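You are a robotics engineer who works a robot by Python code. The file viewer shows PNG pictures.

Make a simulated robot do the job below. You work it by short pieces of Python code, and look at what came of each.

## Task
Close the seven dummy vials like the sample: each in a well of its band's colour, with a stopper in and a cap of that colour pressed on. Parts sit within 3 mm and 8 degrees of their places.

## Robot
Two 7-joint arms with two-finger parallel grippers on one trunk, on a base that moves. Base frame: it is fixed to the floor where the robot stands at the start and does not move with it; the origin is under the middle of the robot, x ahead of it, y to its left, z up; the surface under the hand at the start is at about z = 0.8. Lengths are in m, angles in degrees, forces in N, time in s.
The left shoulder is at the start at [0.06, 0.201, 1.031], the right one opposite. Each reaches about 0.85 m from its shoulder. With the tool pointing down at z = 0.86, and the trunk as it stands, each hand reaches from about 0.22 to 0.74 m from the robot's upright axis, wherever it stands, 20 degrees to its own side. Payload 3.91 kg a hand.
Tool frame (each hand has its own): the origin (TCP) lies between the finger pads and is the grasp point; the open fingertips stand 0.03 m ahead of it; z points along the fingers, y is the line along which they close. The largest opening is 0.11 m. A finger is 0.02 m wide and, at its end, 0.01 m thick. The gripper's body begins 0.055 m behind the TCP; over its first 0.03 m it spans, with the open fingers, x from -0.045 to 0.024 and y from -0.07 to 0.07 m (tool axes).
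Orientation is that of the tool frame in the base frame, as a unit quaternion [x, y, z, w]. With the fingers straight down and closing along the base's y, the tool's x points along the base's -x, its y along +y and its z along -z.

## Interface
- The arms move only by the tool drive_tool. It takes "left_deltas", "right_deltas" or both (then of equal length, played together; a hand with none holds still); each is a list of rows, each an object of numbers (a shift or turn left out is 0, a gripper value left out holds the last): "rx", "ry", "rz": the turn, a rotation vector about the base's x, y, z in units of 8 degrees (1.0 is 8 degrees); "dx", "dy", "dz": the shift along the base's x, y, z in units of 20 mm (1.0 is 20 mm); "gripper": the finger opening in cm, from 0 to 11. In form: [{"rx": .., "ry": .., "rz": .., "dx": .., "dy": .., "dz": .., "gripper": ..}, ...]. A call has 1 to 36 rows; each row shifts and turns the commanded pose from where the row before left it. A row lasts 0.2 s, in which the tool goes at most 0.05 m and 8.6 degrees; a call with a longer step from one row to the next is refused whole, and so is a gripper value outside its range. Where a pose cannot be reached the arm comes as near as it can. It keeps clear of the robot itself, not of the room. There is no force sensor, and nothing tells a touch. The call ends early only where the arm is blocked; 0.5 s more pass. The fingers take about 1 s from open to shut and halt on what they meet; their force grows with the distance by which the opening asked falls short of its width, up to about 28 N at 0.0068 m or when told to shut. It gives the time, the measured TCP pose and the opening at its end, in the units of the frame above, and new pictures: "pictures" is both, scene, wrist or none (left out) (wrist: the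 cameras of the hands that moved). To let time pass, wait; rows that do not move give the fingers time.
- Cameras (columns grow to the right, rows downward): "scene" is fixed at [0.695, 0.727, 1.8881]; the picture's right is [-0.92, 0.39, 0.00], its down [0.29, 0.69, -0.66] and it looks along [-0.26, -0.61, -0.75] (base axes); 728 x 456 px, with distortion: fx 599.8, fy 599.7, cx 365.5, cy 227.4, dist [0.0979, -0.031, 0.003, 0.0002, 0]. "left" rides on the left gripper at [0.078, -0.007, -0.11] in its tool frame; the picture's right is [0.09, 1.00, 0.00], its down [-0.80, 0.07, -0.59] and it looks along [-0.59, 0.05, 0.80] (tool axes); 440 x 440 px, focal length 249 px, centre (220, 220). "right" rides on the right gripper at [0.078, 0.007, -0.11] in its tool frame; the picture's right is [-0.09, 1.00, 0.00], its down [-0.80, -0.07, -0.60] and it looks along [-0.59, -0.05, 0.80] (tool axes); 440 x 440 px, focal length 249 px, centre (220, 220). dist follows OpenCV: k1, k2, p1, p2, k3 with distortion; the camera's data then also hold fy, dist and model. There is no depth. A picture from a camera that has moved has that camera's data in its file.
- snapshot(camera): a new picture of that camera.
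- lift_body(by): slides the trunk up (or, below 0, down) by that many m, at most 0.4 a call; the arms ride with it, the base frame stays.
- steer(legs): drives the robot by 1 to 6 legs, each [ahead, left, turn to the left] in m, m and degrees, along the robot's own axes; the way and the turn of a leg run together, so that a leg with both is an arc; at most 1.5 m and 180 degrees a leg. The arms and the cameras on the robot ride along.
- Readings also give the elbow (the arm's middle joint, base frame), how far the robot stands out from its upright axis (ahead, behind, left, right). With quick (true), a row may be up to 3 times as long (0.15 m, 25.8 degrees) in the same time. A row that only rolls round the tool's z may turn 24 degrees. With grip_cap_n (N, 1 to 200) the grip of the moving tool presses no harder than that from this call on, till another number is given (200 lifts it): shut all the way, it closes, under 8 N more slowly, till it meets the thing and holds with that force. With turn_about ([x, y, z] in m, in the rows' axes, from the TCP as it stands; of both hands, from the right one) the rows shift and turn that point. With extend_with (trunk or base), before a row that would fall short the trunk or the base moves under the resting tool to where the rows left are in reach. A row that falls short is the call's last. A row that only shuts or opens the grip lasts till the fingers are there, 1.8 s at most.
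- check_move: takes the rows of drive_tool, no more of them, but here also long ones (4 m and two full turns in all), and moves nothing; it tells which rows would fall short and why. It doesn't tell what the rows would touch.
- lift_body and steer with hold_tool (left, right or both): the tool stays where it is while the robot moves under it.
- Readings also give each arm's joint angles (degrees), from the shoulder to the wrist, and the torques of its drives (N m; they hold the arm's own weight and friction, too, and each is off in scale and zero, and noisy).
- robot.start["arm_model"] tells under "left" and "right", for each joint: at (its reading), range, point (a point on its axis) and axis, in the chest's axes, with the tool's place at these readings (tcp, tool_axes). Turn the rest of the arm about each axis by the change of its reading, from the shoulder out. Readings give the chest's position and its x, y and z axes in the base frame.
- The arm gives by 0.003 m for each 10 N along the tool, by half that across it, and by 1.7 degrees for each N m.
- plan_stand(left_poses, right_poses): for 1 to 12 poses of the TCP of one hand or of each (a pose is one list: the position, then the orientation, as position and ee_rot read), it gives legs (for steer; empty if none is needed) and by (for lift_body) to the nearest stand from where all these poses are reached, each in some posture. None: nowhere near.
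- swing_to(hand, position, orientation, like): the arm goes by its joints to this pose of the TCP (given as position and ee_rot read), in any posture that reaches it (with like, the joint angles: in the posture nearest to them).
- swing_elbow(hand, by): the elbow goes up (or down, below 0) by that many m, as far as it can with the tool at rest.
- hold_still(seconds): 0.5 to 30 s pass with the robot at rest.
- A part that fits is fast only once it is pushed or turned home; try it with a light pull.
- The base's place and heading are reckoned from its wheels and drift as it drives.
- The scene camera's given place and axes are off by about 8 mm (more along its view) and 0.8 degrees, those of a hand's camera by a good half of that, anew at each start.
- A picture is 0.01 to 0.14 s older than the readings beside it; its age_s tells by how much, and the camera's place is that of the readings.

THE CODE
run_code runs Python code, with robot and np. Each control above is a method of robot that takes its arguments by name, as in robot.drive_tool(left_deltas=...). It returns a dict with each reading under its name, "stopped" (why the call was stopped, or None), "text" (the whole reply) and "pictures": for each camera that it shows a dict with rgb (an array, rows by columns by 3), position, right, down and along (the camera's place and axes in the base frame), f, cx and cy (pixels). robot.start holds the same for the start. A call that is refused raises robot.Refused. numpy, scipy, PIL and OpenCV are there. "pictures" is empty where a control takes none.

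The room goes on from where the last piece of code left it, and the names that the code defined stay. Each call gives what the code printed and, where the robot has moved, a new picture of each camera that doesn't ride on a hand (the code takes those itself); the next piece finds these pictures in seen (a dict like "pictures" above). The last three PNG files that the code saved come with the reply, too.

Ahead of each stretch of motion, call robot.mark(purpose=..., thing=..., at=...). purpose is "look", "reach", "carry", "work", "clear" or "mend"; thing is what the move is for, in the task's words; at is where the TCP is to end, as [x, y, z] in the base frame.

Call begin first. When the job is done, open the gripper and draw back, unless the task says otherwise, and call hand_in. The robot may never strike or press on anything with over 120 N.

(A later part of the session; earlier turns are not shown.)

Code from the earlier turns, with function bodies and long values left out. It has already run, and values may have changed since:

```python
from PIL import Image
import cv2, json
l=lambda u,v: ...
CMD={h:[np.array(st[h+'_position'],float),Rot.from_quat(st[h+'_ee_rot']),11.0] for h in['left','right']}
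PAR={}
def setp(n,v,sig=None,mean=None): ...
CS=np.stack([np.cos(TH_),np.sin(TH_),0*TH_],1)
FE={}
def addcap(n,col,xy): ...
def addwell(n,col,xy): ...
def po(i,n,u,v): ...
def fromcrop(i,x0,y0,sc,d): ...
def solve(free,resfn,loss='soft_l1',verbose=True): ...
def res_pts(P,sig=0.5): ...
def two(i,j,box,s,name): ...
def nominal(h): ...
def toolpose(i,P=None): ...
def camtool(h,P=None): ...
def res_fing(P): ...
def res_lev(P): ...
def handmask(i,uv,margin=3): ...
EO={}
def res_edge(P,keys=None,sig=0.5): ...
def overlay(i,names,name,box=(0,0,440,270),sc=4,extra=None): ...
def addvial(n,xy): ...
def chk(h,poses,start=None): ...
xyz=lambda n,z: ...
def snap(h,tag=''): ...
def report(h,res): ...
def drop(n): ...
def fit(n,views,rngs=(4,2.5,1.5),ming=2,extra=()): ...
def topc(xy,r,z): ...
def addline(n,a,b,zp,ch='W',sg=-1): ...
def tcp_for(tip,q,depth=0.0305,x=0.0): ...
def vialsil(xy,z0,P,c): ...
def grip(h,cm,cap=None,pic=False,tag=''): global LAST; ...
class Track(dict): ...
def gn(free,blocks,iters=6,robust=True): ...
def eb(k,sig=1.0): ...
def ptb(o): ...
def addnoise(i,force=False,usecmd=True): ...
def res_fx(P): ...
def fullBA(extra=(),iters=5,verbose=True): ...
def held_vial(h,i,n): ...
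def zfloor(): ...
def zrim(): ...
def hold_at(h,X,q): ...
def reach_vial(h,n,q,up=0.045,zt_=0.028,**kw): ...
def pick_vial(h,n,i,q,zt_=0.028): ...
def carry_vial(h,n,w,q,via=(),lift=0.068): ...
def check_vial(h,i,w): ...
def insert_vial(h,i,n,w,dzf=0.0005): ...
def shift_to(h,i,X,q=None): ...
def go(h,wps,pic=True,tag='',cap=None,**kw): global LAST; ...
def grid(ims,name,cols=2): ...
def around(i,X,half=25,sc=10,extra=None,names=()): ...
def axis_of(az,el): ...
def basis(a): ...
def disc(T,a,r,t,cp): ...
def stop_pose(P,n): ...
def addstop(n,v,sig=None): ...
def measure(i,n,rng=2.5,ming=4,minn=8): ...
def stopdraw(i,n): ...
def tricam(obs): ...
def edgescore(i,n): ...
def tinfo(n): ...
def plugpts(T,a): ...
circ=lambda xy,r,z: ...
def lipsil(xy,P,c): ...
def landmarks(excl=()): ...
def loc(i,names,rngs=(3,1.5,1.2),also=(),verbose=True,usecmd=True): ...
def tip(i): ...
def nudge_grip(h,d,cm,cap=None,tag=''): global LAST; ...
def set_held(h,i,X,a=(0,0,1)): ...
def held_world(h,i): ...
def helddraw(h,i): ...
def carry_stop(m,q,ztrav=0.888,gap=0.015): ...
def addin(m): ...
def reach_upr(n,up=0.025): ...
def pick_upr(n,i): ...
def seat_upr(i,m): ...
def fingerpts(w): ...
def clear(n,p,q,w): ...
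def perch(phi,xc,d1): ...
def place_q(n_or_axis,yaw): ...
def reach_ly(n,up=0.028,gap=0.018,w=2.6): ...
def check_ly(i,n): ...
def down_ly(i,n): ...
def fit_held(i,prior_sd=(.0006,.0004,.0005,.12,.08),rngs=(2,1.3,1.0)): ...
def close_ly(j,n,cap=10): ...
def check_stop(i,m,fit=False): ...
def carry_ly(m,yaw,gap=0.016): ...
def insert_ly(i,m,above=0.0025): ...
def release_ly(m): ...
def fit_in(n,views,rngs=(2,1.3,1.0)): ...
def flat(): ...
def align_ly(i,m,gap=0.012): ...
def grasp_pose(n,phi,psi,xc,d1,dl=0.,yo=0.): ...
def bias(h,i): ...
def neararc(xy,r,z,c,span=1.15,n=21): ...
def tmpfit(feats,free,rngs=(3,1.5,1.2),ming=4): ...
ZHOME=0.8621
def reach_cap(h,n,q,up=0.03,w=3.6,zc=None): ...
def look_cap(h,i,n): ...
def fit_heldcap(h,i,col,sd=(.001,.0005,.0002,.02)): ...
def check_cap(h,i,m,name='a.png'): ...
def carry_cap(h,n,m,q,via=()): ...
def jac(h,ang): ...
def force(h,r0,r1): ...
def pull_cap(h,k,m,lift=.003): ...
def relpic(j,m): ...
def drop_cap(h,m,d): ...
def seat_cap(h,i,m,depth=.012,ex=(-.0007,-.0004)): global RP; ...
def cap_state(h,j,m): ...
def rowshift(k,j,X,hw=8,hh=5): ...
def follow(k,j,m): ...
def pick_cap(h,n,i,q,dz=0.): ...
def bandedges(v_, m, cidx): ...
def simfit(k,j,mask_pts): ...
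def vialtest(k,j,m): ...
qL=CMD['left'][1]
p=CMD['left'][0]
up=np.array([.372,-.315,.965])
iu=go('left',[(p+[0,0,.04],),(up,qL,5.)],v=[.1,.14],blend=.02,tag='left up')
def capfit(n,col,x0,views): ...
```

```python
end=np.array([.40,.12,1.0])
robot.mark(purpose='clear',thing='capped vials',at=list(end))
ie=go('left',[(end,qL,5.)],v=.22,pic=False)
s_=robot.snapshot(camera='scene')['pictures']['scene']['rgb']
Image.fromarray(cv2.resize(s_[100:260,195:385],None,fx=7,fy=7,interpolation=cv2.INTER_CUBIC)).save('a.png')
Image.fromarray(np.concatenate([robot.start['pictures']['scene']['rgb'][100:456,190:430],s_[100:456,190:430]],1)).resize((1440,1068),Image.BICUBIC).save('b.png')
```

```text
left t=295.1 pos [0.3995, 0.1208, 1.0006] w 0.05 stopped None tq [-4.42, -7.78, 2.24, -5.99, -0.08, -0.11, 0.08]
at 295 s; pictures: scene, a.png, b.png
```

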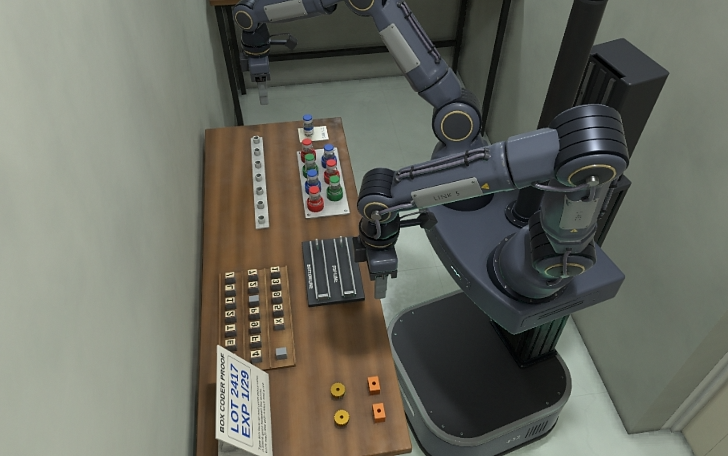

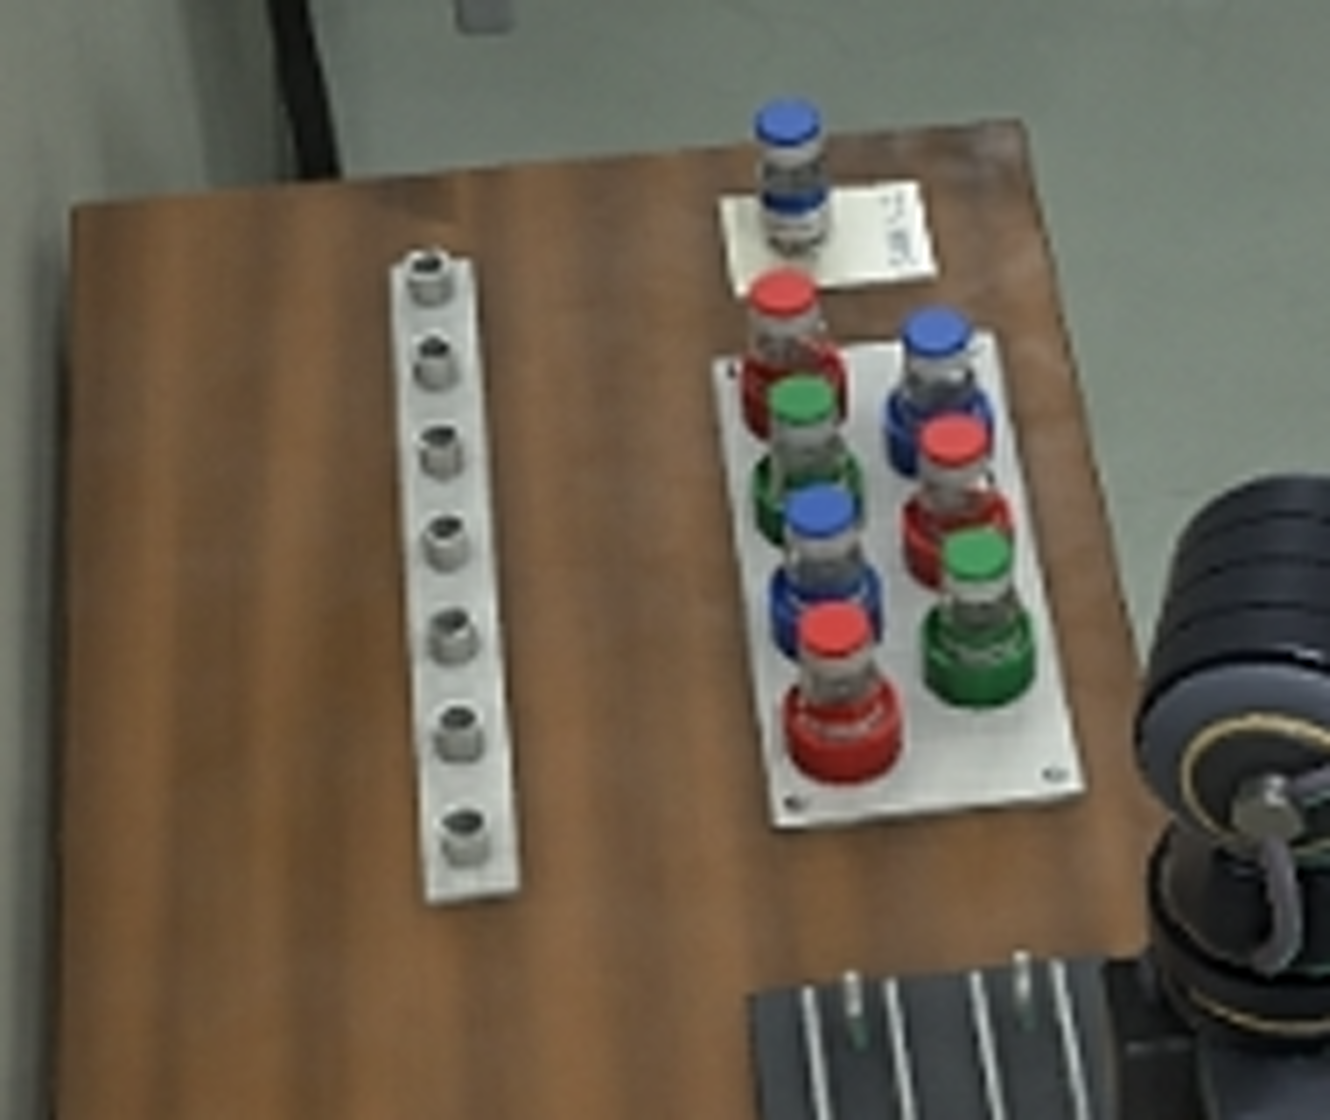

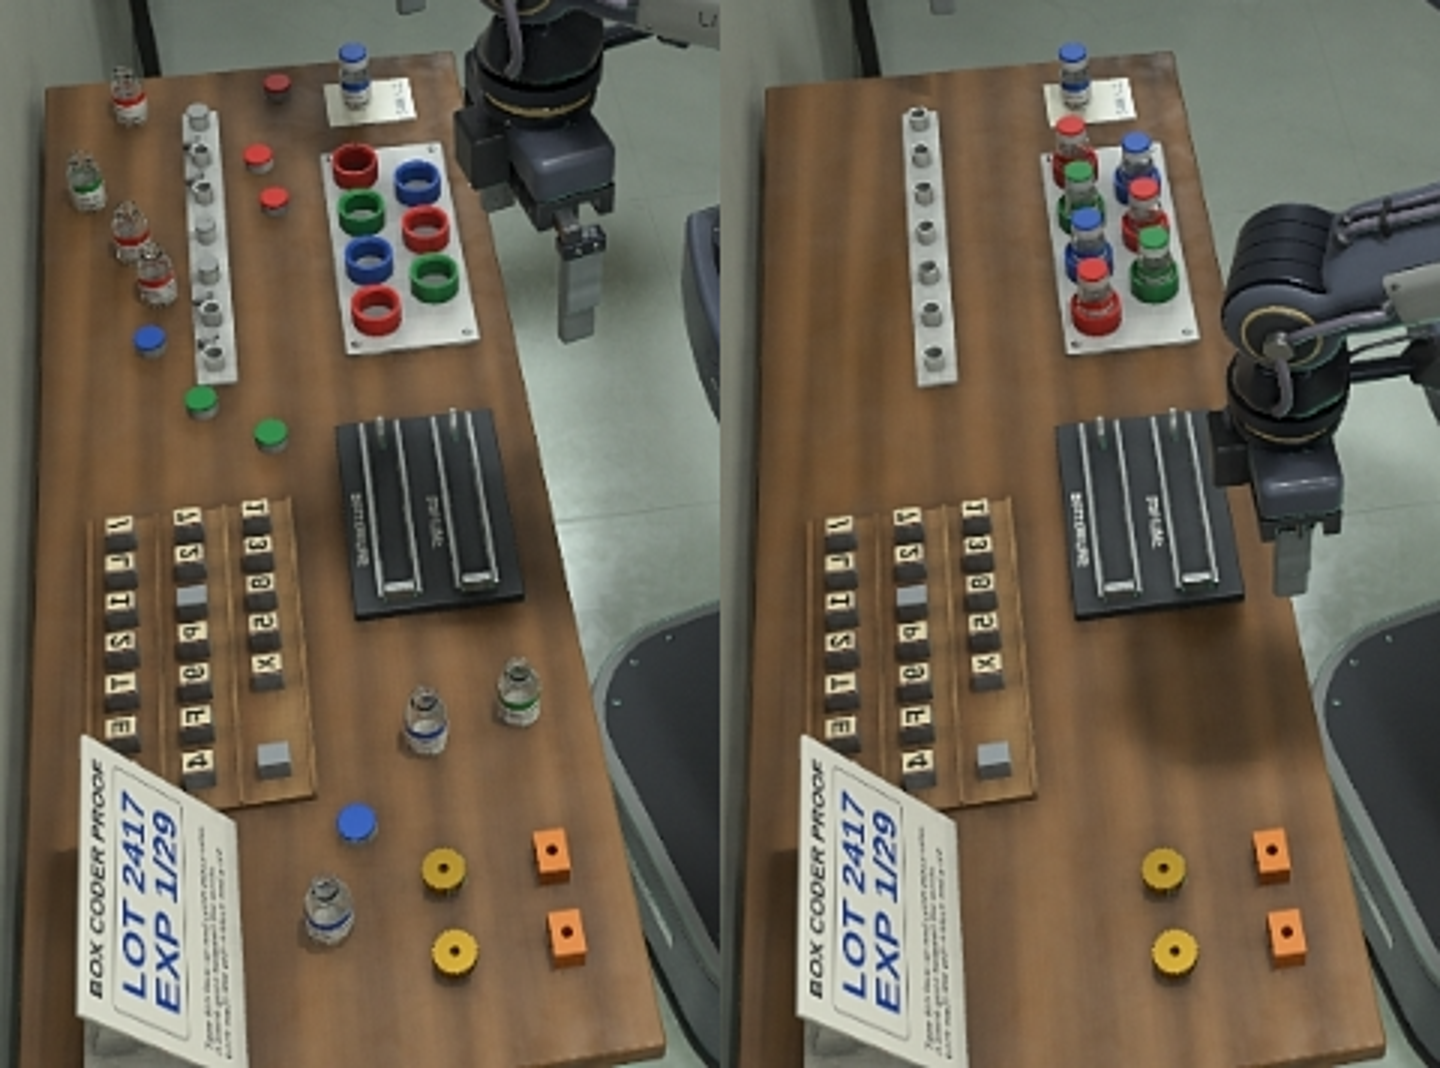

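Request:
hand_in()

```text
Handed in.
```

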